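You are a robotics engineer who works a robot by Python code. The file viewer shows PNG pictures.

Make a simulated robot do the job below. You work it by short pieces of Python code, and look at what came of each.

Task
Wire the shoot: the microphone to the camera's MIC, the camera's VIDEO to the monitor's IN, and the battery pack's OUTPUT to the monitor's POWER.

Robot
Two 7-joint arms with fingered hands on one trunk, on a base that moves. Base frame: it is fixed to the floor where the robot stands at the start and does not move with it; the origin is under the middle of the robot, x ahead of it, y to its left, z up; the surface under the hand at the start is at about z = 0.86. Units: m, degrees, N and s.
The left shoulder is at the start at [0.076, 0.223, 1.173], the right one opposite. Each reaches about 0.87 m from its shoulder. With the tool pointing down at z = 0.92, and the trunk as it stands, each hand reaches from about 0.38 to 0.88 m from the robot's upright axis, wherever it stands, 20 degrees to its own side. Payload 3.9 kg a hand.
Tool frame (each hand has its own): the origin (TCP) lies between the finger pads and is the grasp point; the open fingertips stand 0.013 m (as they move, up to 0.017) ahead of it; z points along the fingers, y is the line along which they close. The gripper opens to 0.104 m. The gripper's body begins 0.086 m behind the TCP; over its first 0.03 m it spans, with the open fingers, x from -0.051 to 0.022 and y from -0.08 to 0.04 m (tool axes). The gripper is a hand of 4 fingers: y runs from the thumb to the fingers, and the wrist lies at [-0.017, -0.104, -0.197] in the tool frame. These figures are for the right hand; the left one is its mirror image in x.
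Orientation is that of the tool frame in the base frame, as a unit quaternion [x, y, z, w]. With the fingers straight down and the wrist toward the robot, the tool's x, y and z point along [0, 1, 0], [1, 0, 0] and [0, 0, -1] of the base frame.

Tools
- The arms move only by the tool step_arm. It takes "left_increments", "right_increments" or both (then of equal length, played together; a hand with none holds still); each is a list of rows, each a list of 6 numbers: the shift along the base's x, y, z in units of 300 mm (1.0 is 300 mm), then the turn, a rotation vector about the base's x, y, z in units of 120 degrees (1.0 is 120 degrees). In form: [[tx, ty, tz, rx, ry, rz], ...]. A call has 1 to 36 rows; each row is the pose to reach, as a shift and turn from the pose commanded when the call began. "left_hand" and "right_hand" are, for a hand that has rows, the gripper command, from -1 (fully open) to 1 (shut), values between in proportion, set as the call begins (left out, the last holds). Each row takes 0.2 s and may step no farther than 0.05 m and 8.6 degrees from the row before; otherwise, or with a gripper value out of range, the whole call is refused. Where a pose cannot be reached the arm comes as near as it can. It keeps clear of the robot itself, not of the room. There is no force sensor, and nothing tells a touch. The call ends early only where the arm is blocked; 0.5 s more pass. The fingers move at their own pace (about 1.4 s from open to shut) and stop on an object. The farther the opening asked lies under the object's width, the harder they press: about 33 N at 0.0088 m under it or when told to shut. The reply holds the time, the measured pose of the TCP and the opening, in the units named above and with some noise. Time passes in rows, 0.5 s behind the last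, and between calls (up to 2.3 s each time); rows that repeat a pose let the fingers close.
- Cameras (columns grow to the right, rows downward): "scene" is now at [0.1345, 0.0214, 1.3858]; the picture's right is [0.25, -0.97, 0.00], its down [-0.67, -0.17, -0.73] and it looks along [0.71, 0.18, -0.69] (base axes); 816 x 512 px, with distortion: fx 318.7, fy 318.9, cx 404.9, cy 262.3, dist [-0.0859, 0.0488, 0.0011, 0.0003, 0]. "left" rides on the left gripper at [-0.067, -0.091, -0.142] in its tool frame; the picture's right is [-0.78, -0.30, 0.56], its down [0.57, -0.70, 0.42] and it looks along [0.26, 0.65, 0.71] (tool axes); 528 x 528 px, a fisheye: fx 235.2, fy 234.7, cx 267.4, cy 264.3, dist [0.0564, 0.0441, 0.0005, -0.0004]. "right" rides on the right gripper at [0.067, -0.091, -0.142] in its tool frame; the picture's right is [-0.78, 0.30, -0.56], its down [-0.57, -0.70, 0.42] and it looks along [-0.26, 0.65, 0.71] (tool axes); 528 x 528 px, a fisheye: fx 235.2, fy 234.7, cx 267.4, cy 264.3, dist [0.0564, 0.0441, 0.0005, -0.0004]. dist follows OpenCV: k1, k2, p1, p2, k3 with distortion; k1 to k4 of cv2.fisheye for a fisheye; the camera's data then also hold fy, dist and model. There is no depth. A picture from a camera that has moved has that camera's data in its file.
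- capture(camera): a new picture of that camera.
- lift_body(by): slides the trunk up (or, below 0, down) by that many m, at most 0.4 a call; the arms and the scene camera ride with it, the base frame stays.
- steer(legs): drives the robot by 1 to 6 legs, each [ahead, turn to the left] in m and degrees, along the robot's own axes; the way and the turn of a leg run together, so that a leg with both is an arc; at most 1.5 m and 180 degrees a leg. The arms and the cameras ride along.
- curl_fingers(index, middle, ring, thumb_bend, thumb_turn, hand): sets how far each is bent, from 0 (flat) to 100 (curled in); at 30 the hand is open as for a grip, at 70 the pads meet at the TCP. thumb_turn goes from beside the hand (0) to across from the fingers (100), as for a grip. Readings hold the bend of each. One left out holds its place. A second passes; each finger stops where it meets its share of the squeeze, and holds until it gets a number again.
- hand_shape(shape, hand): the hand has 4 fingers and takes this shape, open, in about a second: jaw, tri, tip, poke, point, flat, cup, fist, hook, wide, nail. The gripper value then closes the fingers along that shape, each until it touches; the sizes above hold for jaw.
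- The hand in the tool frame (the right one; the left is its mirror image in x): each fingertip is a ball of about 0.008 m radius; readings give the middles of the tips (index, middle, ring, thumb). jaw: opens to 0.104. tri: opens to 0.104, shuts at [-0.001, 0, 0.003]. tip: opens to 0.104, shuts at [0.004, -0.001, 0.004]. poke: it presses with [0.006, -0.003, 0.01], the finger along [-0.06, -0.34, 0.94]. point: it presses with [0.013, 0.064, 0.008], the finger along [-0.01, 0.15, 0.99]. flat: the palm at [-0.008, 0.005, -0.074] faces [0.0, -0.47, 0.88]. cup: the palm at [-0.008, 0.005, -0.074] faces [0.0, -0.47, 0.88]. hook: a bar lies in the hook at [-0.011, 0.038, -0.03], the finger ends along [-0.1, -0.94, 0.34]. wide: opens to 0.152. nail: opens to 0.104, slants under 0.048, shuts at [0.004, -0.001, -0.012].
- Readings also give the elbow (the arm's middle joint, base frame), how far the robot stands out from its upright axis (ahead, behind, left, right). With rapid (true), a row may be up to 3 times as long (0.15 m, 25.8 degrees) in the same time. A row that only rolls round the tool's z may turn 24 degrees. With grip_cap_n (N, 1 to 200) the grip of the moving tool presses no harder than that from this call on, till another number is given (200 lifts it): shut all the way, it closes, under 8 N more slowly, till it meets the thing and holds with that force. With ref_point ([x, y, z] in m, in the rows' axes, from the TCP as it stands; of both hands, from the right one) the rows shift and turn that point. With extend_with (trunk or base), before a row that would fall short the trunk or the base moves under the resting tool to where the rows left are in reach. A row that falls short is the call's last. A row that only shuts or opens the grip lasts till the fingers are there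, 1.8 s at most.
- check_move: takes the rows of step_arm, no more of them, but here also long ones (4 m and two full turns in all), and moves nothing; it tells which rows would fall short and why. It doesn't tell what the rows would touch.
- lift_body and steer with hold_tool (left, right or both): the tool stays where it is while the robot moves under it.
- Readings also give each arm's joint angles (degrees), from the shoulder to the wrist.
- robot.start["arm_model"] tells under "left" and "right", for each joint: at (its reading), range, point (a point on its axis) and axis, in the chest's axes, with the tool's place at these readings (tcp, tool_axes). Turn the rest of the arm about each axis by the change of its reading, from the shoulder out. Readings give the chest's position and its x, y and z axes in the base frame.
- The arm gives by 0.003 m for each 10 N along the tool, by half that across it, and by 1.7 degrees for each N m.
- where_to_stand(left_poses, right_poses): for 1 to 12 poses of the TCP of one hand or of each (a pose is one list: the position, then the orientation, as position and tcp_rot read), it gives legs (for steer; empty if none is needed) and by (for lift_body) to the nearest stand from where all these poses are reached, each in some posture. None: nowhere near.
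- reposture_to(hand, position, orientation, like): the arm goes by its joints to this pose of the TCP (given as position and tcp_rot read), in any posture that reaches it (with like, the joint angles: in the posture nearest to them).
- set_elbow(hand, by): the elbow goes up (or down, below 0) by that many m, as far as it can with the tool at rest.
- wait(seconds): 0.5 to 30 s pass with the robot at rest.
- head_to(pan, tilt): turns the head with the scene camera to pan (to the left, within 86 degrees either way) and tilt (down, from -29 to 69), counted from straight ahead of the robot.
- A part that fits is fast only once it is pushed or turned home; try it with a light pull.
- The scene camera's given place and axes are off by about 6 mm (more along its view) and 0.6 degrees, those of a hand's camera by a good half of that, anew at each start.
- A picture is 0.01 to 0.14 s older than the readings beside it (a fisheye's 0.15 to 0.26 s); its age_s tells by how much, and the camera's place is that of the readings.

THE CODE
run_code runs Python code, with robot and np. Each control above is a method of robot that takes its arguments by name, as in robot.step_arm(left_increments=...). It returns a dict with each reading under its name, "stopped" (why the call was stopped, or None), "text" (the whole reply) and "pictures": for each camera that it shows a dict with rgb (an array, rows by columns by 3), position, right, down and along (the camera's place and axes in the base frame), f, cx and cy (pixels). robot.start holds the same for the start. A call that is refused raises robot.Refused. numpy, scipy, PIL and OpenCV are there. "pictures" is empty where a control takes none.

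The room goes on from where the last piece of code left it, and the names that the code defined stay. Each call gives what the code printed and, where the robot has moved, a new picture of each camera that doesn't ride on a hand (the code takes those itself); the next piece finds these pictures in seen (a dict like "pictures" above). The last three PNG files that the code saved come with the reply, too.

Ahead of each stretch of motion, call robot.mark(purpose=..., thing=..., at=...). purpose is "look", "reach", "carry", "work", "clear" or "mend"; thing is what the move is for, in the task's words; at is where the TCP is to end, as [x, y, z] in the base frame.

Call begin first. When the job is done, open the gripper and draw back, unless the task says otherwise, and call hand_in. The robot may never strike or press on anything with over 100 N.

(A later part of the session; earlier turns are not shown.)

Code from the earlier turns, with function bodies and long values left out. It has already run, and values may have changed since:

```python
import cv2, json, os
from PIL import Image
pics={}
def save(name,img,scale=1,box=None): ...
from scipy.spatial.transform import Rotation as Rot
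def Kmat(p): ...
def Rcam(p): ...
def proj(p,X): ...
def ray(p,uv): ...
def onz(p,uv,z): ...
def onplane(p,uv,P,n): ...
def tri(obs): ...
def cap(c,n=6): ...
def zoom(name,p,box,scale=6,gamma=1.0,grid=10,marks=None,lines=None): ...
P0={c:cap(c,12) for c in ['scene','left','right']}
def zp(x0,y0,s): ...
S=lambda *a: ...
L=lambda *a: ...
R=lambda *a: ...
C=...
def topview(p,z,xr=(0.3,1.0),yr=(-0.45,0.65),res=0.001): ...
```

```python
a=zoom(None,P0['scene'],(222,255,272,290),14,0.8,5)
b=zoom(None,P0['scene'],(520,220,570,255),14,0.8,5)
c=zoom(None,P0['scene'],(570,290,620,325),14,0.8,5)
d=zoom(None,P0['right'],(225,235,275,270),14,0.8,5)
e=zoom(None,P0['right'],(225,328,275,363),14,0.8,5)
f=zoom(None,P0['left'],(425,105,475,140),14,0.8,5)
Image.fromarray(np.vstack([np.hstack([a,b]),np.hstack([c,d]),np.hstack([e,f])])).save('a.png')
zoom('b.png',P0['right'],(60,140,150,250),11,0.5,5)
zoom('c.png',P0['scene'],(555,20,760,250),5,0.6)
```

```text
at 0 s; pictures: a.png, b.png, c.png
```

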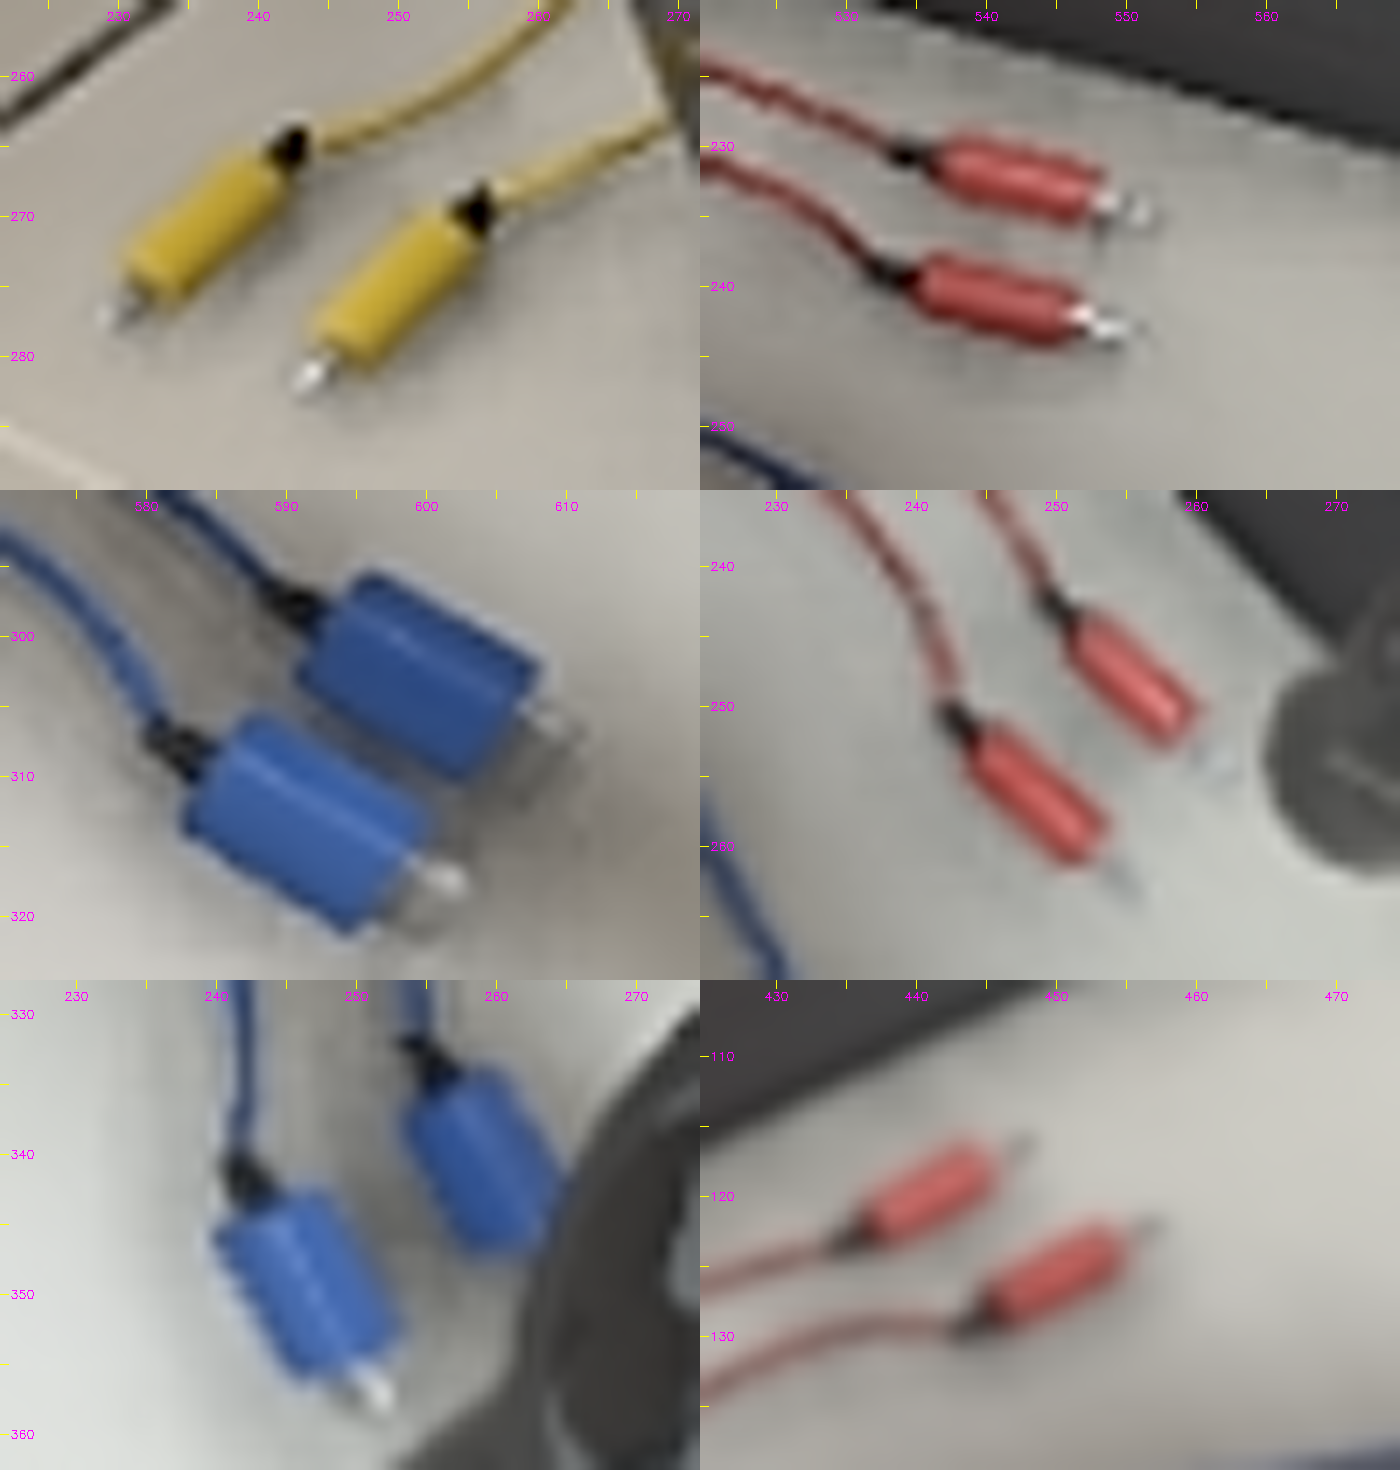

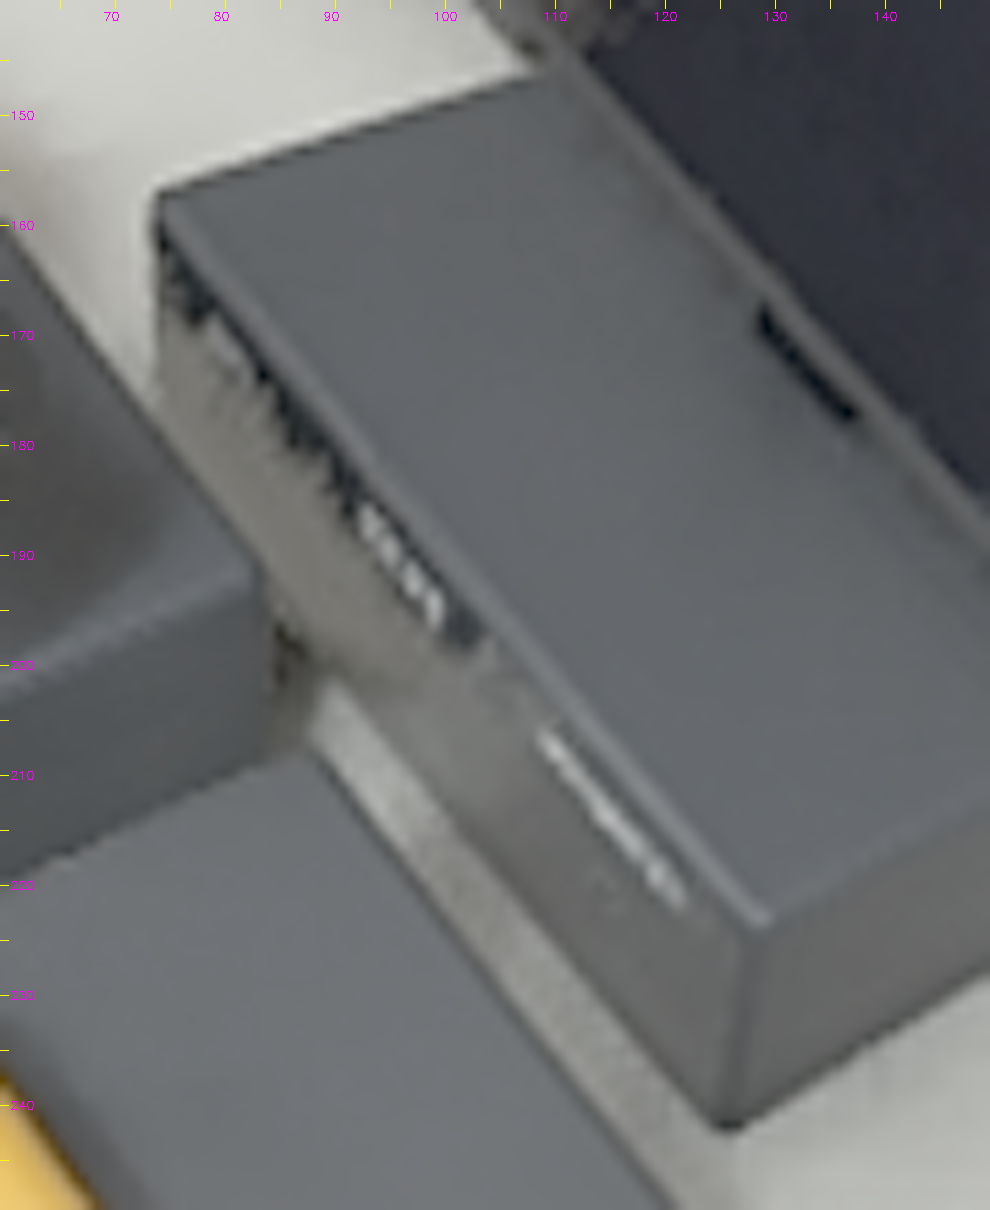

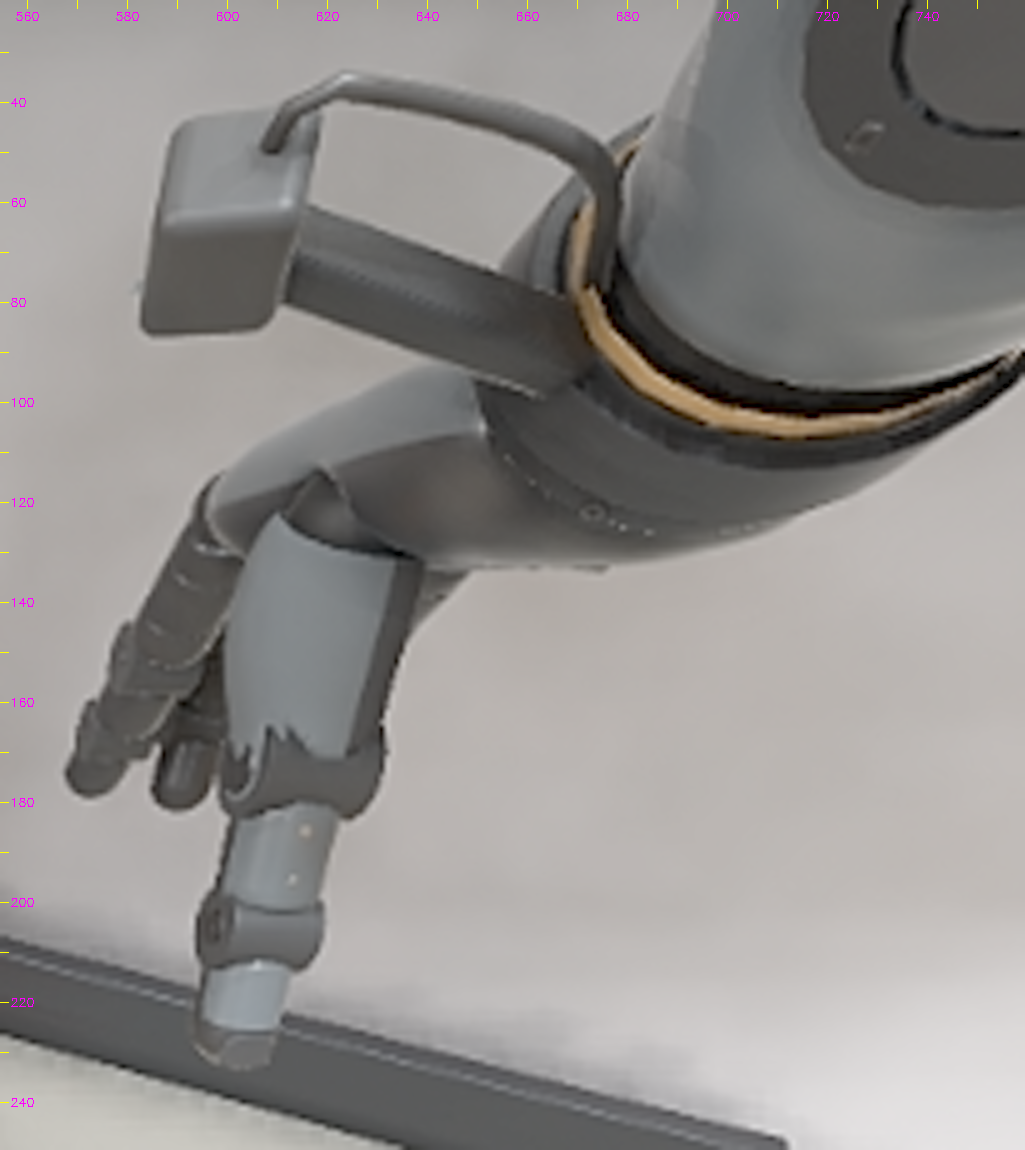

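```python
TH=np.radians(-14.3)
U=np.array([np.cos(TH),np.sin(TH),0]);V=np.array([-np.sin(TH),np.cos(TH),0]);Z=np.array([0,0,1.])
RT=np.stack([U,V,Z],1)
def W(*a): return RT@np.array(a if len(a)==3 else a[0],float)
def T(X): return np.array(X,float)@RT
AM=robot.start['arm_model']
def rod(a,t):
    K=np.array([[0,-a[2],a[1]],[a[2],0,-a[0]],[-a[1],a[0],0]]);return np.eye(3)+np.sin(t)*K+(1-np.cos(t))*K@K
ARM={}
for h in AM:
    m=AM[h]; ax=np.array(m['axis']);ax/=np.linalg.norm(ax,axis=1)[:,None]
    Rt=np.array(m['tool_axes']).T; u_,s_,v_=np.linalg.svd(Rt)
    ARM[h]=dict(at=np.array(m['at']),rng=np.array(m['range']),pt=np.array(m['point']),ax=ax,tcp=np.array(m['tcp']),R=u_@v_)
def fk(h,q):
    m=ARM[h];R=np.eye(3);t=np.zeros(3);pts=[];axs=[]
    for i in range(7):
        pts.append(R@m['pt'][i]+t);axs.append(R@m['ax'][i])
        Ri=rod(m['ax'][i],np.radians(q[i]-m['at'][i]));t=t+R@(m['pt'][i]-Ri@m['pt'][i]);R=R@Ri
    return R@m['tcp']+t,R@m['R'],np.array(pts),np.array(axs)
def chest(stand):
    x,y,hd,zc=stand; return np.array([x,y,zc]),Rot.from_euler('z',hd,degrees=True).as_matrix()
def ik(h,stand,p,R,q0,it=120,cen=0.0):
    c,Rc=chest(stand);pl=Rc.T@(p-c);Rl=Rc.T@R;q=np.array(q0,float);m=ARM[h]
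    lo,hi=m['rng'][:,0]+2,m['rng'][:,1]-2
    for k in range(it):
        t,Rr,pts,axs=fk(h,q)
        e=np.r_[pl-t,0.3*Rot.from_matrix(Rl@Rr.T).as_rotvec()]
        if np.linalg.norm(e)<2e-4 and (cen==0 or k>25): break
        J=np.vstack([np.cross(axs,t-pts).T,0.3*axs.T])
        for _ in range(2):
            Jp=J.T@np.linalg.inv(J@J.T+1e-4*np.eye(6))
            dq=Jp@e
            if cen:
                s=(q-(lo+hi)/2)/((hi-lo)/2); dq+=(np.eye(7)-Jp@J)@(-cen*s**5)
            bad=((q<=lo)&(dq<0))|((q>=hi)&(dq>0))
            if not bad.any(): break
            J[:,bad]=0
        dq=np.degrees(dq);dq*=min(1,15/max(1e-9,np.abs(dq).max()));q=np.clip(q+dq,lo,hi)
    return q,np.linalg.norm(e),pts@Rc.T+c
def ori(h,yaw,lean=0,roll=0):
    """plug direction yaw (deg from U), index side forward; lean: hand leans back; roll: + tips hand top toward the plug's left"""
    if h=='right': R0=np.array([[1,0,0],[0,-1,0],[0,0,-1.]]).T
    else: R0=np.array([[-1,0,0],[0,1,0],[0,0,-1.]]).T
    return RT@Rot.from_euler('z',yaw,degrees=True).as_matrix()@Rot.from_euler('x',-roll,degrees=True).as_matrix()@Rot.from_euler('y',-lean,degrees=True).as_matrix()@R0
print(np.round(ori('left',-90+14.3),3))
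for h in ARM:
    pt=ARM[h]['pt'];print(h,np.linalg.norm(pt[3]-pt[1]),np.linalg.norm(pt[5]-pt[3]))
def follow(h,stand,poses,q0):
    q=np.array(q0,float);c,Rc=chest(stand);t,R,_,_=fk(h,q);p0=Rc@t+c;R0=Rc@R;out=[]
    for p,R1 in poses:
        rv=Rot.from_matrix(R1@R0.T).as_rotvec()
        for s in np.linspace(0,1,8)[1:]:
            q,e,pts=ik(h,stand,p0+s*(p-p0),Rot.from_rotvec(rv*s).as_matrix()@R0,q,40,cen=0.3)
        out.append((np.round(q),round(e,4),np.round(T(pts[3]),2),np.round(T(pts[5]),2)));p0,R0=p,R1
    return out
tg={'red':(W(.84,.04,.885),ori('left',-78,10)),'blue':(W(.645,-.095,.885),ori('left',-100,10)),
'mic':(W(.70,.563,.905),ori('left',0,10,25)),'MIC':(W(.40,.53,.905),ori('left',0,10)),'VIDEO':(W(.40,.39,.905),ori('left',0,10)),
'IN':(W(.69,.41,.905),ori('left',0,10)),'OUTPUT':(W(.375,.245,.905),ori('left',0,10)),'POWER':(W(.69,.275,.905),ori('left',0,10)),'yellow':(W(.39,.61,.885),ori('left',-166,10))}
for st in [(0.12,0.0,-14.3,1.17),(0.12,0.0,-14.3,1.3),(0.12,0.0,-30,1.3)]:
    print(st)
    for k,v in tg.items():
        print('  ',k,follow('left',st,[v],ARM['left']['at'])[0])
```

```text
[[ 0.  1.  0.]
 [ 1.  0.  0.]
 [ 0.  0. -1.]]
left 0.2906825416154193 0.3528746377964843
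right 0.2907206391022144 0.3425988616443435
(0.12, 0.0, -14.3, 1.17)
   red (array([ 67.,  29., -70.,  74.,  39., -64.,  83.]), np.float64(0.0), array([0.47, 0.31, 1.09]), array([0.73, 0.07, 1.08]))
   blue (array([-55., 145.,  67., 126.,  40., -54., 123.]), np.float64(0.4017), array([0.35, 0.43, 1.32]), array([0.5 , 0.12, 1.3 ]))
   mic (array([-49., 145.,  20.,  74., 135., -42.,  95.]), np.float64(0.0313), array([0.34, 0.45, 1.3 ]), array([0.63, 0.56, 1.13]))
   MIC (array([-12.,  -5.,  28., 141., -25., -99.,  50.]), np.float64(0.0001), array([0.15, 0.24, 0.88]), array([0.35, 0.43, 1.1 ]))
   VIDEO (array([-64.,  88.,  61., 139.,  53., -89., 153.]), np.float64(0.2867), array([0.09, 0.53, 1.19]), array([0.43, 0.42, 1.22]))
   IN (array([-64., 130.,  52., 104.,  74., -74., 152.]), np.float64(0.0422), array([0.35, 0.44, 1.31]), array([0.62, 0.33, 1.11]))
   OUTPUT (array([-54., 134.,  66., 135., 101., -99., 163.]), np.float64(0.2186), array([0.29, 0.48, 1.31]), array([0.47, 0.18, 1.26]))
   POWER (array([-64., 140.,  64., 111.,  78., -85., 165.]), np.float64(0.2182), array([0.33, 0.42, 1.35]), array([0.62, 0.24, 1.25]))
   yellow (array([-34.,  77.,  30.,  86., 119., -99., -90.]), np.float64(0.0001), array([0.12, 0.53, 1.13]), array([0.41, 0.72, 1.08]))
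(0.12, 0.0, -14.3, 1.3)
   red (array([ 55.,  16., -67.,  54.,  25., -51.,  80.]), np.float64(0.0), array([0.45, 0.26, 1.15]), array([0.73, 0.07, 1.08]))
   blue (array([-64., 143.,  66., 125.,  15., -58., 136.]), np.float64(0.4782), array([0.34, 0.43, 1.46]), array([0.52, 0.15, 1.33]))
   mic (array([ 29.,  68., -41.,  74.,  62., -68., 107.]), np.float64(0.0), array([0.31, 0.5 , 1.21]), array([0.65, 0.55, 1.12]))
   MIC (array([-34.,   6.,  13., 128., -19., -79.,  79.]), np.float64(0.0001), array([0.04, 0.28, 1.05]), array([0.35, 0.43, 1.1 ]))
   VIDEO (array([-64., 121.,  27., 139.,  31., -88., 167.]), np.float64(0.2097), array([0.26, 0.5 , 1.42]), array([0.44, 0.31, 1.18]))
   IN (array([-64., 139.,  38., 102.,  67., -57., 168.]), np.float64(0.2462), array([0.34, 0.44, 1.46]), array([0.63, 0.39, 1.26]))
   OUTPUT (array([-64.,  90.,  75., 141.,  57., -86., 170.]), np.float64(0.5479), array([0.1 , 0.53, 1.34]), array([0.43, 0.4 , 1.4 ]))
   POWER (array([-55., 145.,  41., 110.,  74., -67., 170.]), np.float64(0.2944), array([0.34, 0.45, 1.44]), array([0.63, 0.29, 1.32]))
   yellow (array([ -19.,   72.,    5.,   75.,  112.,  -90., -101.]), np.float64(0.0), array([0.15, 0.53, 1.21]), array([0.41, 0.72, 1.08]))
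(0.12, 0.0, -30, 1.3)
   red (array([-64., 141.,  42.,  94.,  30., -30., 148.]), np.float64(0.3679), array([0.44, 0.36, 1.45]), array([0.72, 0.22, 1.29]))
   blue (array([-56., 145.,  39., 121.,  14., -47., 154.]), np.float64(0.3854), array([0.44, 0.37, 1.44]), array([0.58, 0.08, 1.29]))
   mic (array([-11.,  69.,  -1.,  82.,  57., -70., 104.]), np.float64(0.0), array([0.31, 0.49, 1.2 ]), array([0.65, 0.55, 1.12]))
   MIC (array([-44.,  -6.,  29., 131., -13., -72.,  76.]), np.float64(0.0001), array([0.06, 0.24, 1.07]), array([0.35, 0.43, 1.1 ]))
   VIDEO (array([-58.,  -2.,  -4., 139., -35., -79., 101.]), np.float64(0.0002), array([0.01, 0.25, 1.12]), array([0.35, 0.29, 1.1 ]))
   IN (array([ -4.,  51., -14., 103.,  12., -98., 126.]), np.float64(0.0001), array([0.32, 0.44, 1.11]), array([0.64, 0.31, 1.1 ]))
   OUTPUT (array([-64.,  96.,  47., 141.,  43., -92., 170.]), np.float64(0.3803), array([0.26, 0.52, 1.34]), array([0.52, 0.29, 1.27]))
   POWER (array([-64., 138.,  36., 110.,  76., -64., 163.]), np.float64(0.1713), array([0.44, 0.36, 1.46]), array([0.67, 0.22, 1.23]))
   yellow (array([ -42.,   57.,   35.,   74.,  104.,  -96., -105.]), np.float64(0.0001), array([0.18, 0.49, 1.2 ]), array([0.41, 0.72, 1.08]))
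at 0 s; pictures: none, as the robot has not moved
```

```python
def ik(h,stand,p,R,q0,it=60,cen=0.0):
    c,Rc=chest(stand);pl=Rc.T@(p-c);Rl=Rc.T@R;q=np.array(q0,float);m=ARM[h]
    lo,hi=m['rng'][:,0]+1,m['rng'][:,1]-1
    for k in range(it):
        t,Rr,pts,axs=fk(h,q)
        e=np.r_[pl-t,0.3*Rot.from_matrix(Rl@Rr.T).as_rotvec()]
        if np.linalg.norm(e)<1e-4: break
        J=np.vstack([np.cross(axs,t-pts).T,0.3*axs.T])
        s=np.abs(q-(lo+hi)/2)/((hi-lo)/2); w=1/(1+20*np.clip(s-0.75,0,1)*4)
        for _ in range(3):
            Jw=J*w; dq=w*(J.T@np.linalg.solve(Jw@J.T+2e-5*np.eye(6),e))
            bad=((q<=lo)&(dq<0))|((q>=hi)&(dq>0))
            if not bad.any(): break
            w=np.where(bad,0,w)
        dq=np.degrees(dq);dq*=min(1,10/max(1e-9,np.abs(dq).max()));q=np.clip(q+dq,lo,hi)
    return q,np.linalg.norm(e),pts@Rc.T+c
def allik(h,stand,p,R,n=25,seed=0):
    rs=np.random.RandomState(seed);m=ARM[h];sol=[]
    for i in range(n):
        q0=m['at'] if i==0 else m['rng'][:,0]+rs.rand(7)*(m['rng'][:,1]-m['rng'][:,0])
        q,e,pts=ik(h,stand,p,R,q0,100)
        if e<1e-3: sol.append((q,pts))
    return sol
def follow(h,stand,poses,q0,n=10):
    q=np.array(q0,float);c,Rc=chest(stand);t,R,_,_=fk(h,q);p0=Rc@t+c;R0=Rc@R;out=[]
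    for p,R1 in poses:
        rv=Rot.from_matrix(R1@R0.T).as_rotvec()
        for s in np.linspace(0,1,n+1)[1:]:
            q,e,pts=ik(h,stand,p0+s*(p-p0),Rot.from_rotvec(rv*s).as_matrix()@R0,q,40)
        out.append((np.round(q),round(float(e),4),np.round(T(pts[3]),2),np.round(T(pts[5]),2)));p0,R0=p,R1
    return out
for st in [(0.12,0.0,-14.3,1.2),(0.12,0.0,-14.3,1.33),(0.10,0.0,-30,1.3)]:
    print(st)
    for k,v in tg.items():
        print('  ',k,follow('left',st,[v],ARM['left']['at'])[0])
# blue plug box fit
def boxpts(c,yaw,dims,roll=0):
    Rb=Rot.from_euler('ZX',[yaw,roll],degrees=True).as_matrix()
    s=np.array([[a,b,d] for a in(-1,1) for b in(-1,1) for d in(-1,1)])*np.array(dims)/2
    P=s@Rb.T+c; E=[(i,j) for i in range(8) for j in range(i) if bin(i^j).count('1')==1]
    return [P[[i,j]] for i,j in E]
s_=zp(570,290,14);r_=zp(225,328,14)
for nm,a,b in [('rear',s_(212,765-490),r_(262,1205-980)),('front',s_(395,880-490),r_(352,1358-980)),('relief',s_(160,738-490),r_(240,1160-980))]:
    print(nm,tri([(P0['scene'],a),(P0['right'],b)]))
```

```text
(0.12, 0.0, -14.3, 1.2)
   red (array([ 56.,  20., -55.,  69.,  25., -66.,  74.]), 0.0, array([0.45, 0.29, 1.06]), array([0.73, 0.07, 1.08]))
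   blue (array([ 52.,  23., -70., 102.,  22., -74.,  81.]), 0.0, array([0.44, 0.3 , 1.04]), array([ 0.55, -0.03,  1.08]))
   mic (array([ 23.,  58.,  -9.,  81.,  46., -92.,  98.]), 0.0, array([0.31, 0.49, 1.07]), array([0.65, 0.55, 1.12]))
   MIC (array([-65.,  69.,  23., 143.,  21., -81., 128.]), 0.0077, array([0.03, 0.5 , 1.19]), array([0.35, 0.43, 1.09]))
   VIDEO (array([-65., 125.,  25., 143.,  52., -79., 171.]), 0.0782, array([0.27, 0.5 , 1.31]), array([0.43, 0.31, 1.07]))
   IN (array([  37.,   65.,  -50.,  107.,   37., -103.,  136.]), 0.0, array([0.34, 0.49, 1.11]), array([0.64, 0.31, 1.1 ]))
   OUTPUT (array([-65., 146.,  53., 143.,  89., -84., 171.]), 0.1258, array([0.36, 0.43, 1.34]), array([0.46, 0.18, 1.12]))
   POWER (array([  54.,   54.,  -67.,  108.,   45., -112.,  153.]), 0.0, array([0.41, 0.44, 1.12]), array([0.64, 0.17, 1.1 ]))
   yellow (array([ -26.,   69.,   29.,   86.,  109., -103.,  -90.]), 0.0, array([0.13, 0.52, 1.12]), array([0.41, 0.72, 1.08]))
(0.12, 0.0, -14.3, 1.33)
   red (array([ 51.,   9., -58.,  45.,  17., -48.,  75.]), 0.0, array([0.43, 0.23, 1.16]), array([0.73, 0.07, 1.08]))
   blue (array([ 40.,  15., -73.,  84.,   8., -60.,  80.]), 0.0, array([0.39, 0.28, 1.12]), array([ 0.55, -0.03,  1.08]))
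   mic (array([ 22.,  44.,  -8.,  65.,  33., -78.,  92.]), 0.0, array([0.32, 0.44, 1.15]), array([0.65, 0.55, 1.12]))
   MIC (array([-28.,  -9.,  20., 123., -26., -71.,  68.]), 0.0, array([0.08, 0.21, 1.06]), array([0.35, 0.43, 1.1 ]))
   VIDEO (array([-65., 111.,   2., 143.,  21., -66., 171.]), 0.0708, array([0.2 , 0.53, 1.41]), array([0.35, 0.36, 1.15]))
   IN (array([ 22.,  44., -40.,  88.,  13., -95., 128.]), 0.0001, array([0.32, 0.43, 1.14]), array([0.64, 0.31, 1.1 ]))
   OUTPUT (array([-65., 146.,  31., 143.,  71., -63., 171.]), 0.1527, array([0.35, 0.44, 1.46]), array([0.44, 0.24, 1.18]))
   POWER (array([  35.,   37.,  -58.,   89.,   20., -104.,  144.]), 0.0, array([0.37, 0.39, 1.14]), array([0.64, 0.17, 1.1 ]))
   yellow (array([ -13.,   56.,   16.,   71.,   92.,  -99., -101.]), 0.0, array([0.16, 0.5 , 1.18]), array([0.41, 0.72, 1.08]))
(0.1, 0.0, -30, 1.3)
   red (array([ 36.,  29., -41.,  70.,  14., -59.,  73.]), 0.0, array([0.44, 0.27, 1.11]), array([0.73, 0.07, 1.08]))
   blue (array([ 28.,  31., -58., 100.,   7., -67.,  79.]), 0.0, array([0.41, 0.29, 1.08]), array([ 0.55, -0.03,  1.08]))
   mic (array([  4.,  46.,  20.,  72.,  30., -84.,  86.]), 0.0, array([0.33, 0.41, 1.11]), array([0.65, 0.55, 1.12]))
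   MIC (array([-64.,  35.,  15., 130.,   1., -72., 117.]), 0.0001, array([0.02, 0.42, 1.2 ]), array([0.35, 0.43, 1.1 ]))
   VIDEO (array([-49., -17.,   3., 137., -40., -75.,  86.]), 0.0, array([0.03, 0.17, 1.09]), array([0.35, 0.29, 1.1 ]))
   IN (array([  0.,  54., -17.,  99.,  15., -97., 127.]), 0.0, array([0.31, 0.43, 1.12]), array([0.64, 0.31, 1.1 ]))
   OUTPUT (array([-65., 122.,  16., 143.,  60., -67., 171.]), 0.1473, array([0.36, 0.45, 1.4 ]), array([0.46, 0.25, 1.13]))
   POWER (array([  19.,   56.,  -42.,  104.,   26., -107.,  147.]), 0.0001, array([0.38, 0.41, 1.14]), array([0.64, 0.17, 1.1 ]))
   yellow (array([ -34.,   54.,   38.,   70.,   96., -102., -104.]), 0.0, array([0.18, 0.48, 1.17]), array([0.41, 0.72, 1.08]))
rear (array([ 0.5936978 , -0.23139583,  0.89748368]), [[1.5, 0.1], [-1.1, -0.7]])
front (array([ 0.58044635, -0.25464994,  0.89541301]), [[1.5, 0.1], [-1.1, -0.6]])
relief (array([ 0.59895791, -0.22604803,  0.89547982]), [[1.7, 0.2], [-1.2, -0.8]])
at 0 s; pictures: none, as the robot has not moved
```

```python
sc=P0['scene']
for nm,uv in [('ball1',(191,234)),('ball2',(216,218)),('stick end',(165,231)),('stick end2',(207,206)),('crate1',(251,197)),('crate2',(278,181)),('crate3',(218,188)),('seam f',(208,277)),('seam b',(328,187)),('edge',(420,385)),('rail',(600,240)),('rail2',(470,202)),('y1',(237,270.7)),('y2',(250,275)),('y1tip',(229,277)),('y2tip',(243,282)),('r1',(542,232.3)),('r2',(540.5,241))]:
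    print(nm,np.round(T(onz(sc,uv,0.872)[0]),3))
print('leg',T(onplane(sc,(640,510),W(.39,0,0),U)[0]))
LE=22
tg={'red':(W(.84,.04,.885),ori('left',-76,LE)),'blue':(W(.645,-.095,.885),ori('left',-100,LE)),
'mic':(W(.70,.563,.905),ori('left',0,LE,35)),'MIC':(W(.40,.53,.905),ori('left',0,LE)),'MICpre':(W(.33,.53,.905),ori('left',0,LE)),'MIC30':(W(.33,.53,.905),ori('left',0,LE,30)),'VIDEO':(W(.35,.39,.905),ori('left',0,LE)),
'IN':(W(.69,.41,.905),ori('left',0,LE)),'OUTPUT':(W(.33,.245,.905),ori('left',0,LE)),'POWER':(W(.69,.275,.905),ori('left',0,LE)),'yellow':(W(.39,.61,.885),ori('left',-166,LE))}
for st in [(0.12,0.0,-14.3,1.33),(0.0,0.0,-14.3,1.33),(-0.1,0.025,-14.3,1.25)]:
    print(st)
    for k,v in tg.items():
        print('  ',k,follow('left',st,[v],ARM['left']['at'])[0])
```

```text
ball1 [0.428 0.873 0.872]
ball2 [0.509 0.875 0.872]
stick end [0.401 0.95  0.872]
stick end2 [0.537 0.954 0.872]
crate1 [0.636 0.872 0.872]
crate2 [0.748 0.87  0.872]
crate3 [0.624 1.015 0.872]
seam f [0.345 0.689 0.872]
seam b [0.794 0.695 0.872]
edge [0.352 0.148 0.872]
rail [ 0.922 -0.093  0.872]
rail2 [0.925 0.269 0.872]
y1 [0.392 0.645 0.872]
y2 [0.397 0.606 0.872]
y1tip [0.369 0.645 0.872]
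y2tip [0.374 0.603 0.872]
r1 [0.88  0.05  0.872]
r2 [0.841 0.046 0.872]
leg [ 0.39       -0.2427147   0.74020238]
(0.12, 0.0, -14.3, 1.33)
   red (array([ 44.,  11., -50.,  51.,  14., -40.,  77.]), 0.0001, array([0.41, 0.26, 1.14]), array([0.72, 0.1 , 1.06]))
   blue (array([ 31.,  17., -65.,  86.,   8., -49.,  76.]), 0.0, array([0.36, 0.29, 1.09]), array([0.56, 0.01, 1.06]))
   mic (array([ 16.,  39.,   5.,  69.,  36., -74.,  91.]), 0.0, array([0.29, 0.43, 1.12]), array([0.61, 0.58, 1.11]))
   MIC (array([-26., -22.,  28., 125., -22., -55.,  60.]), 0.0, array([0.1 , 0.15, 1.07]), array([0.31, 0.43, 1.08]))
   MICpre (array([-41., -22.,  26., 131., -13., -50.,  59.]), 0.0, array([0.04, 0.14, 1.1 ]), array([0.24, 0.43, 1.08]))
   MIC30 (array([ -5., -18.,  66., 126.,  10., -93.,  35.]), 0.0001, array([0.18, 0.19, 1.05]), array([0.24, 0.53, 1.11]))
   VIDEO (array([-64., -22., -12., 132., -49., -44.,  92.]), 0.0, array([-0.02,  0.11,  1.17]), array([0.26, 0.29, 1.08]))
   IN (array([ 11.,  36., -29.,  92.,  -5., -87., 129.]), 0.0, array([0.27, 0.41, 1.1 ]), array([0.6 , 0.31, 1.08]))
   OUTPUT (array([-65.,   6., -41., 127., -71., -70., 133.]), 0.0, array([-0.08,  0.22,  1.19]), array([0.24, 0.14, 1.08]))
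   POWER (array([ 22.,  31., -48.,  92.,  -2., -99., 143.]), 0.0, array([0.32, 0.38, 1.1 ]), array([0.6 , 0.17, 1.08]))
   yellow (array([  -0.,   63.,   -2.,   57.,   99., -103.,  -99.]), 0.0, array([0.21, 0.51, 1.2 ]), array([0.45, 0.73, 1.06]))
(0.0, 0.0, -14.3, 1.33)
   red (array([  67.,    5., -105.,   17.,   93.,  -19.,   61.]), 0.0826, array([0.35, 0.18, 1.21]), array([0.65, 0.12, 1.04]))
   blue (array([ 42.,  10., -56.,  62.,  25., -40.,  57.]), 0.0, array([0.29, 0.22, 1.13]), array([0.56, 0.01, 1.06]))
   mic (array([ 57.,  41., -63.,  12.,  92., -51.,  79.]), 0.0306, array([0.31, 0.37, 1.24]), array([0.59, 0.56, 1.11]))
   MIC (array([-23.,  21.,   8., 110., -14., -68.,  99.]), 0.0, array([-0.02,  0.33,  1.07]), array([0.31, 0.43, 1.08]))
   MICpre (array([-22.,  -7.,  25., 117., -20., -60.,  71.]), 0.0001, array([-0.02,  0.19,  1.05]), array([0.24, 0.43, 1.08]))
   MIC30 (array([-24.,  17.,  30., 115.,  26., -81.,  77.]), 0.0, array([-0.03,  0.31,  1.07]), array([0.24, 0.53, 1.11]))
   VIDEO (array([-33., -14.,  -0., 122., -43., -63.,  89.]), 0.0, array([-0.05,  0.14,  1.08]), array([0.26, 0.29, 1.08]))
   IN (array([ 33.,  30., -31.,  58.,  -1., -74., 124.]), 0.0, array([0.26, 0.33, 1.13]), array([0.6 , 0.31, 1.08]))
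   OUTPUT (array([-49., -21., -26., 120., -69., -63., 108.]), 0.0, array([-0.1 ,  0.09,  1.13]), array([0.24, 0.14, 1.08]))
   POWER (array([ 39.,  23., -45.,  61.,   3., -85., 136.]), 0.0, array([0.28, 0.29, 1.13]), array([0.6 , 0.17, 1.08]))
   yellow (array([  42.,   54.,  -25.,   12.,   89., -106., -113.]), 0.042, array([0.24, 0.44, 1.22]), array([0.43, 0.7 , 1.09]))
(-0.1, 0.025, -14.3, 1.25)
   red (array([ 70.,   5., -90.,  14.,  93., -28.,  47.]), 0.1743, array([0.25, 0.19, 1.15]), array([0.57, 0.13, 1.01]))
   blue (array([ 68.,  -1., -51.,  26.,  55., -36.,  33.]), 0.0, array([0.24, 0.13, 1.15]), array([0.56, 0.01, 1.06]))
   mic (array([ 65.,  42., -68.,  15.,  91., -58.,  84.]), 0.0958, array([0.23, 0.37, 1.19]), array([0.53, 0.53, 1.11]))
   MIC (array([ -5.,  38.,   1., 105.,  -1., -83., 105.]), 0.0, array([-0.03,  0.4 ,  1.02]), array([0.31, 0.43, 1.08]))
   MICpre (array([-18.,  33.,   7., 117.,  -4., -82., 101.]), 0.0, array([-0.1 ,  0.38,  1.01]), array([0.24, 0.43, 1.08]))
   MIC30 (array([-13.,  34.,  23., 111.,  33., -89.,  92.]), 0.0, array([-0.07,  0.4 ,  1.02]), array([0.24, 0.53, 1.11]))
   VIDEO (array([ -8.,  58., -25., 127.,   4., -97., 138.]), 0.0, array([-0.04,  0.46,  1.08]), array([0.26, 0.29, 1.08]))
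   IN (array([  75.,   25., -123.,   21.,   88.,  -53.,  128.]), 0.0047, array([0.26, 0.24, 1.17]), array([0.6 , 0.31, 1.08]))
   OUTPUT (array([  -6.,   20.,  -34.,  123.,  -31., -111.,  122.]), 0.0001, array([-0.04,  0.31,  0.97]), array([0.24, 0.14, 1.08]))
   POWER (array([  74.,   14., -102.,   20.,   66.,  -66.,  135.]), 0.0001, array([0.26, 0.2 , 1.17]), array([0.6 , 0.17, 1.08]))
   yellow (array([  54.,   56.,  -31.,   16.,   90., -112., -102.]), 0.078, array([0.17, 0.43, 1.19]), array([0.41, 0.68, 1.11]))
at 0 s; pictures: none, as the robot has not moved
```

```python
ST={}
def upd(r):
    for k,v in r.items():
        if k not in('pictures','text'): ST[k]=v
    if r.get('stopped'): print('STOPPED',r['stopped'])
    return r
def stand():
    c=ST['chest position'];ax=np.array(ST['chest axes']);return (c[0],c[1],np.degrees(np.arctan2(ax[0][1],ax[0][0])),c[2])
def cap(c,n=8):
    rs=[robot.capture(camera=c) for i in range(n)]
    ps=[r["pictures"][c] for r in rs]
    p=dict(ps[-1]); p['cam']=c
    p['rgbf']=np.mean([q['rgb'].astype(np.float32) for q in ps],0)
    p['rgb']=np.clip(p['rgbf']+.5,0,255).astype(np.uint8)
    for k in ['position','right','down','along']: p[k]=np.mean([q[k] for q in ps],0)
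    p['spread']=np.std([q['position'] for q in ps],0)
    p['keys']=list(rs[-1].keys())
    return p
for c in P0: P0[c]['cam']=c
robot.mark(purpose='reach',thing='microphone cable plug',at=W(.84,.046,.885).tolist())
r=upd(robot.steer(legs=[[0.10,-14.3]]))
print(r['text'])
P1={c:cap(c,12) for c in ['scene','left','right']}
print(P1['left']['spread'],P1['left']['keys'])
zoom('a.png',P1['left'],(180,60,528,420),4,0.6)
zoom('b.png',P1['right'],(0,60,348,420),4,0.6)
```

```text
time_s: 1.9
left_position: [0.6554, 0.2283, 1.1888]
left_tcp_rot: [0.788, 0.615, 0.001, 0.001]
left_opening: 0.1035
left_shape: jaw
left_bend: [30.0, 30.0, 30.0, 30.0, 98.0]
left_fingertips: [[-0.0119, 0.0589, 0.0028], [0.0105, 0.0601, 0.0044], [0.0347, 0.0593, 0.0], [0.0001, -0.06, 0.0005]]
left_joint angles: [16.9, 83.3, 22.3, 124.0, 83.5, -95.8, 35.5]
left_elbow: [0.3508, 0.45, 1.1642]
right_position: [0.5649, -0.2563, 1.1816]
right_tcp_rot: [0.788, 0.616, -0.001, 0.0]
right_opening: 0.1034
right_shape: jaw
right_bend: [30.0, 30.0, 30.0, 30.0, 98.0]
right_fingertips: [[0.0125, 0.059, 0.0022], [-0.0114, 0.0599, 0.0041], [-0.0354, 0.0605, -0.0003], [0.0, -0.0598, 0.0004]]
right_joint angles: [74.5, 64.7, -31.6, 108.0, -108.2, 102.0, -129.3]
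right_elbow: [0.2843, -0.492, 1.2178]
trunk travel left (down, up): [-0.625, 0.315]
robot x, y, heading: [0.0976, -0.0108, -14.3]
stands out: [0.589, 0.242, 0.58, 0.499]
chest position: [0.0986, -0.0112, 1.1724]
chest axes: [[0.9701, -0.2428, 0.0006], [0.2428, 0.9701, -0.0003], [-0.0005, 0.0005, 1.0]]
head pan, tilt: [14.2, 43.3]
[0.00000000e+00 2.77555756e-17 2.22044605e-16] ['stopped', 'text', 'taken', 'pictures']
at 2 s; pictures: scene, a.png, b.png
```

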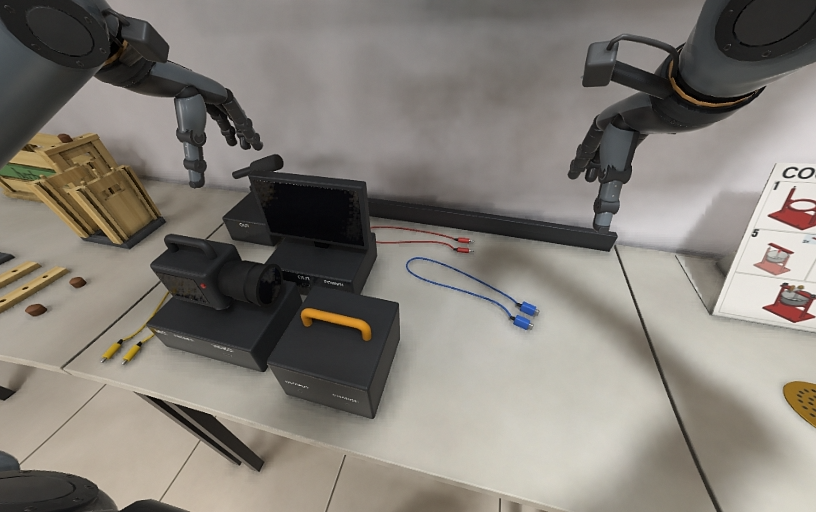

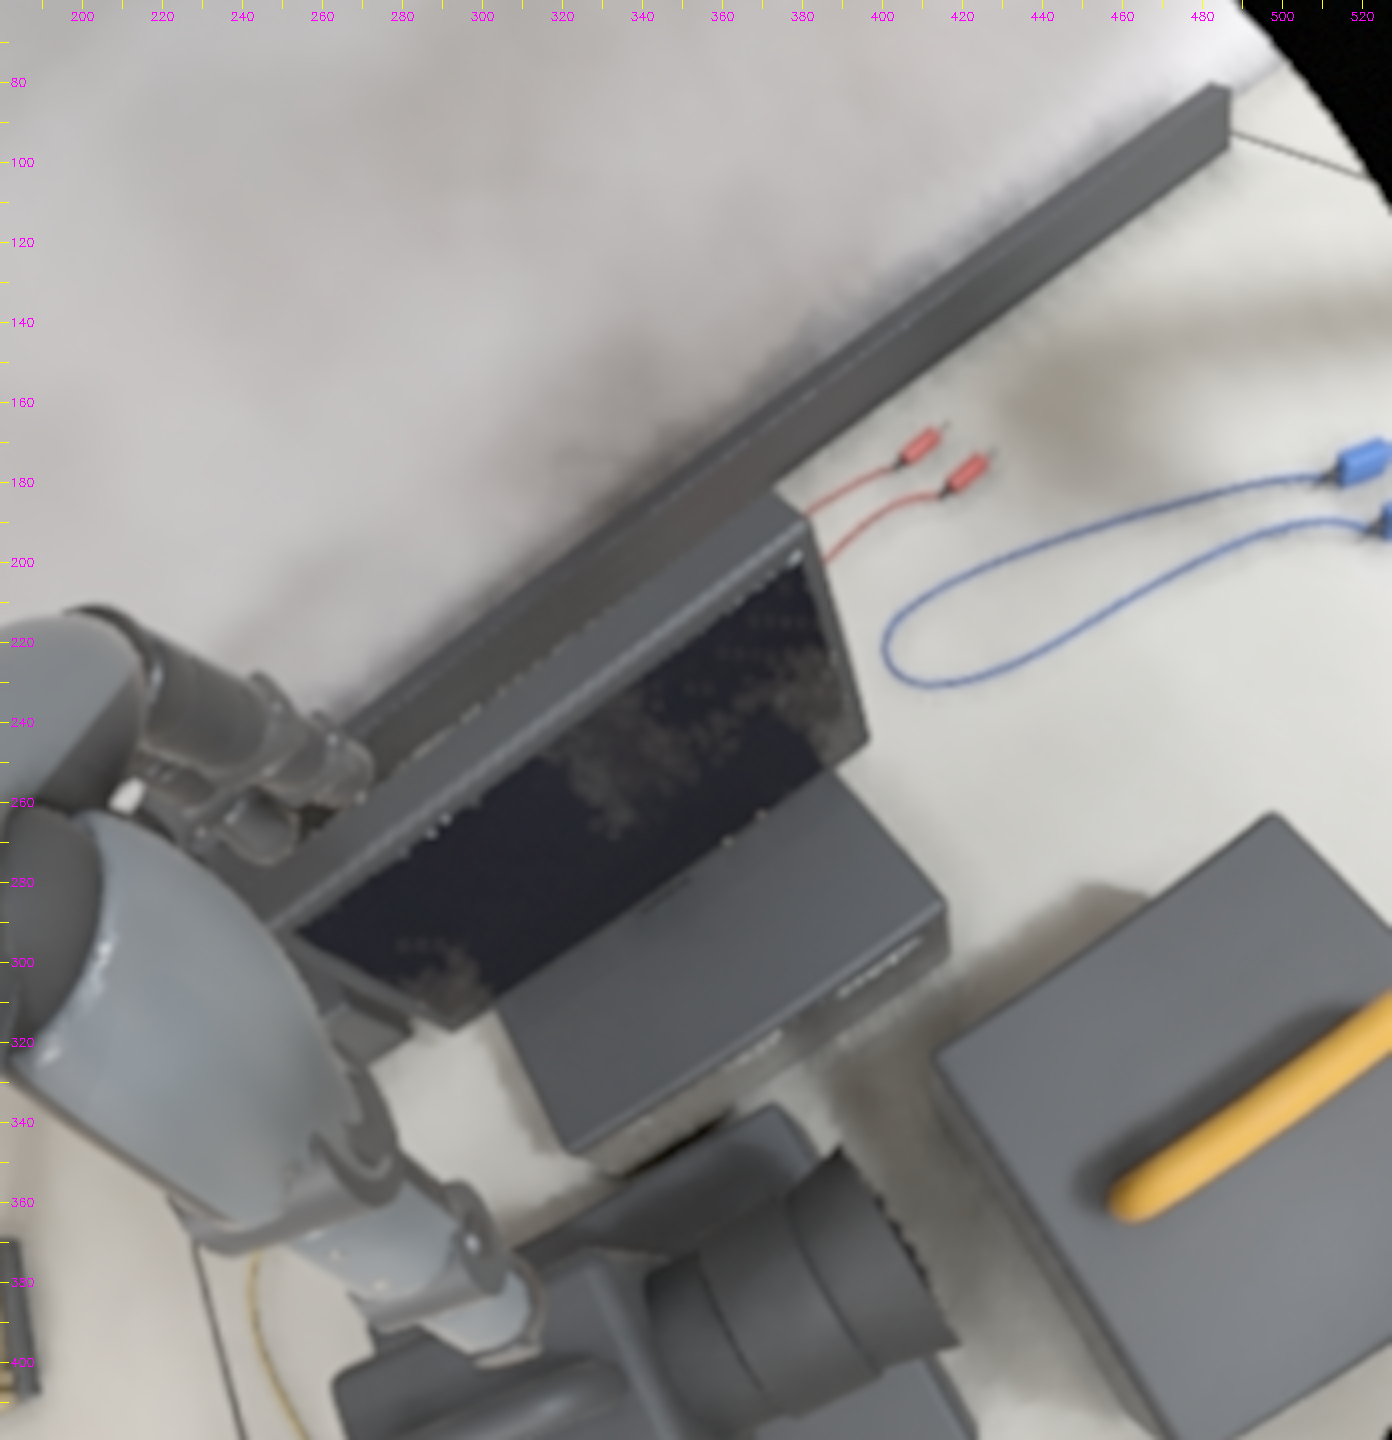

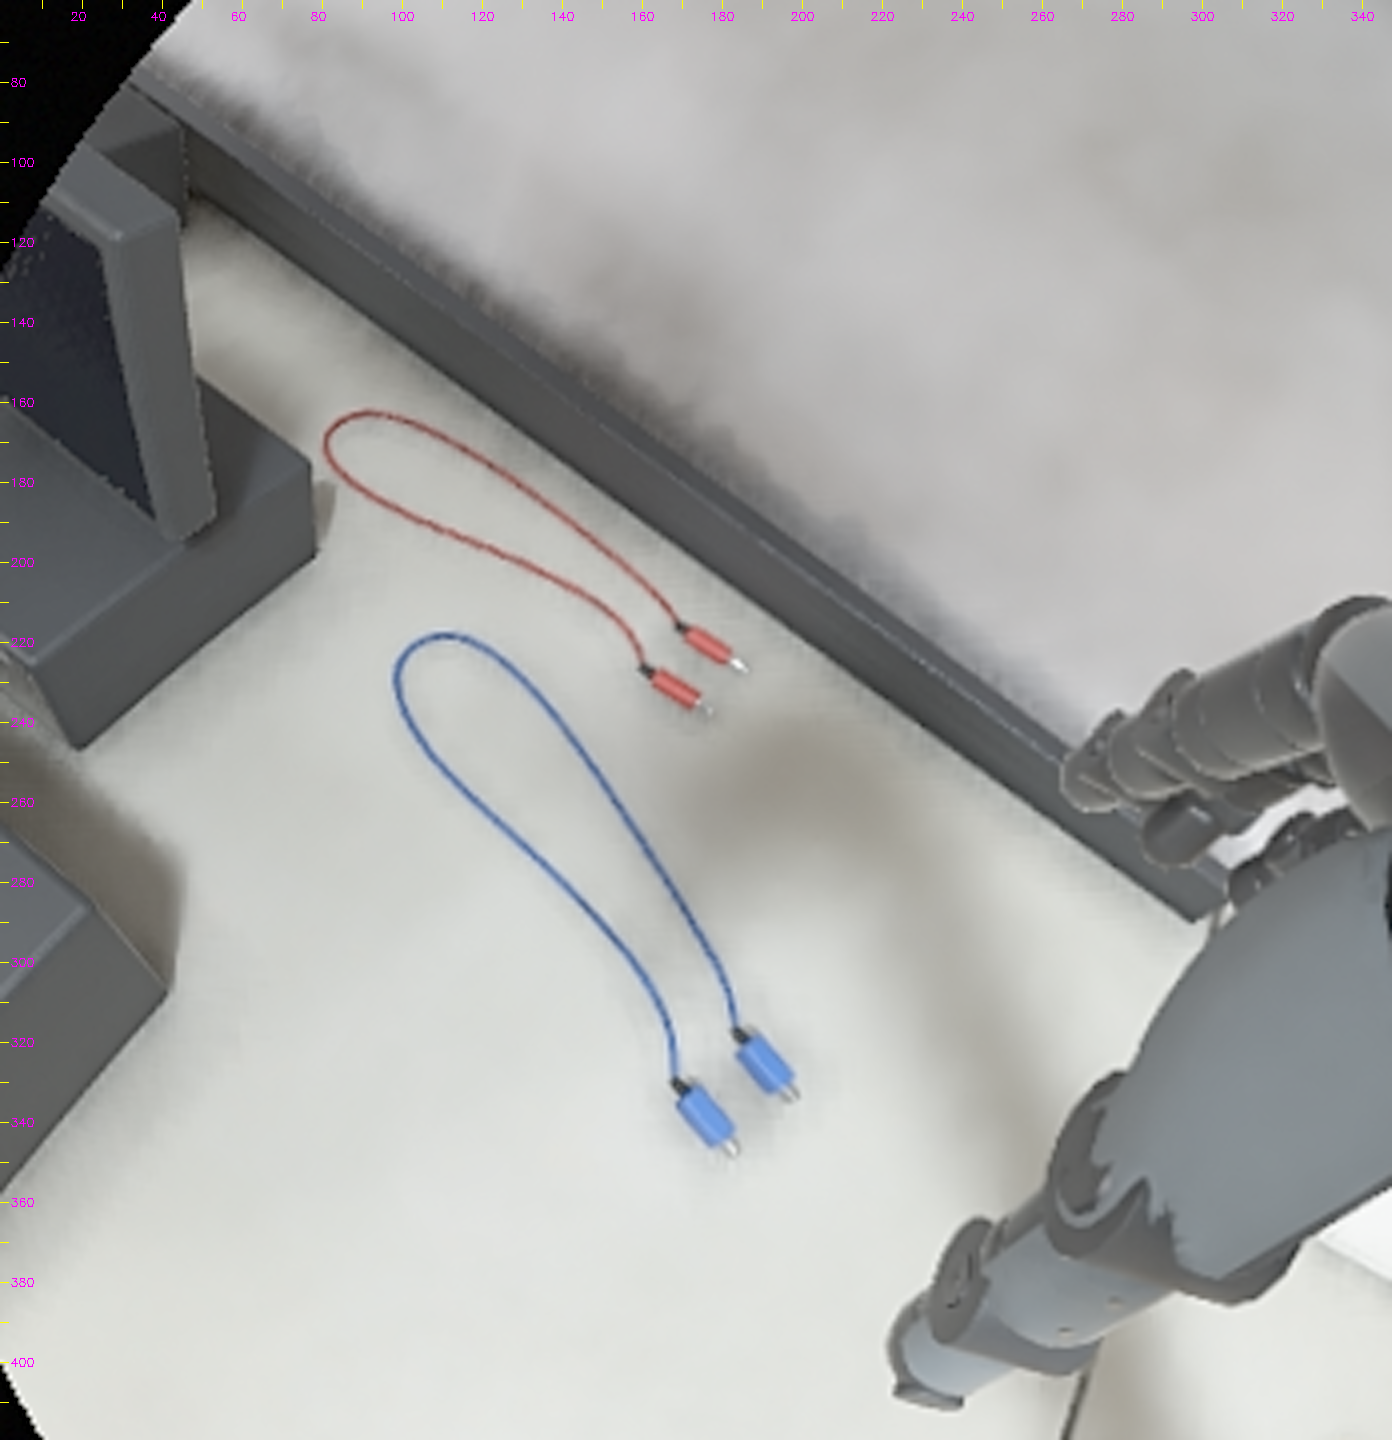

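```python
for S_,P_ in [(robot.start,P0),(ST,P1)]:
    for h in ['left','right']:
        Rt=Rot.from_quat(S_[h+'_tcp_rot']).as_matrix()
        print(h,np.round(Rt.T@(P_[h]['position']-np.array(S_[h+'_position'])),4),np.round(Rot.from_matrix(Rt.T@Rcam(P_[h])).as_rotvec(degrees=True),2),S_[h+'_position'],S_[h+'_tcp_rot'])
a=zoom(None,P1['right'],(158,308,208,358),14,0.8,5)
b=zoom(None,P1['scene'],(500,290,550,340),14,0.8,5)
c=zoom(None,P1['right'],(148,200,198,250),14,0.8,5)
d=zoom(None,P1['scene'],(95,325,145,375),14,0.8,5)
Image.fromarray(np.vstack([np.hstack([a,b]),np.hstack([c,d])])).save('a.png')
zoom('b.png',P1['scene'],(140,190,410,425),5,0.6)
```

```text
left [-0.0679 -0.0914 -0.1421] [ -36.17  -47.3  -139.84] [0.4817, 0.3678, 1.189] [0.708, 0.707, 0.0, -0.001]
right [ 0.0652 -0.0908 -0.1434] [-36.11  47.05 139.68] [0.5121, -0.1222, 1.1805] [0.707, 0.707, 0.0, -0.001]
left [-0.0676 -0.0914 -0.1426] [ -35.95  -46.77 -139.91] [0.6554, 0.2283, 1.1888] [0.788, 0.615, 0.001, 0.001]
right [ 0.0673 -0.0917 -0.1439] [-36.    47.17 139.95] [0.5649, -0.2563, 1.1816] [0.788, 0.616, -0.001, 0.0]
at 2 s; pictures: a.png, b.png
```

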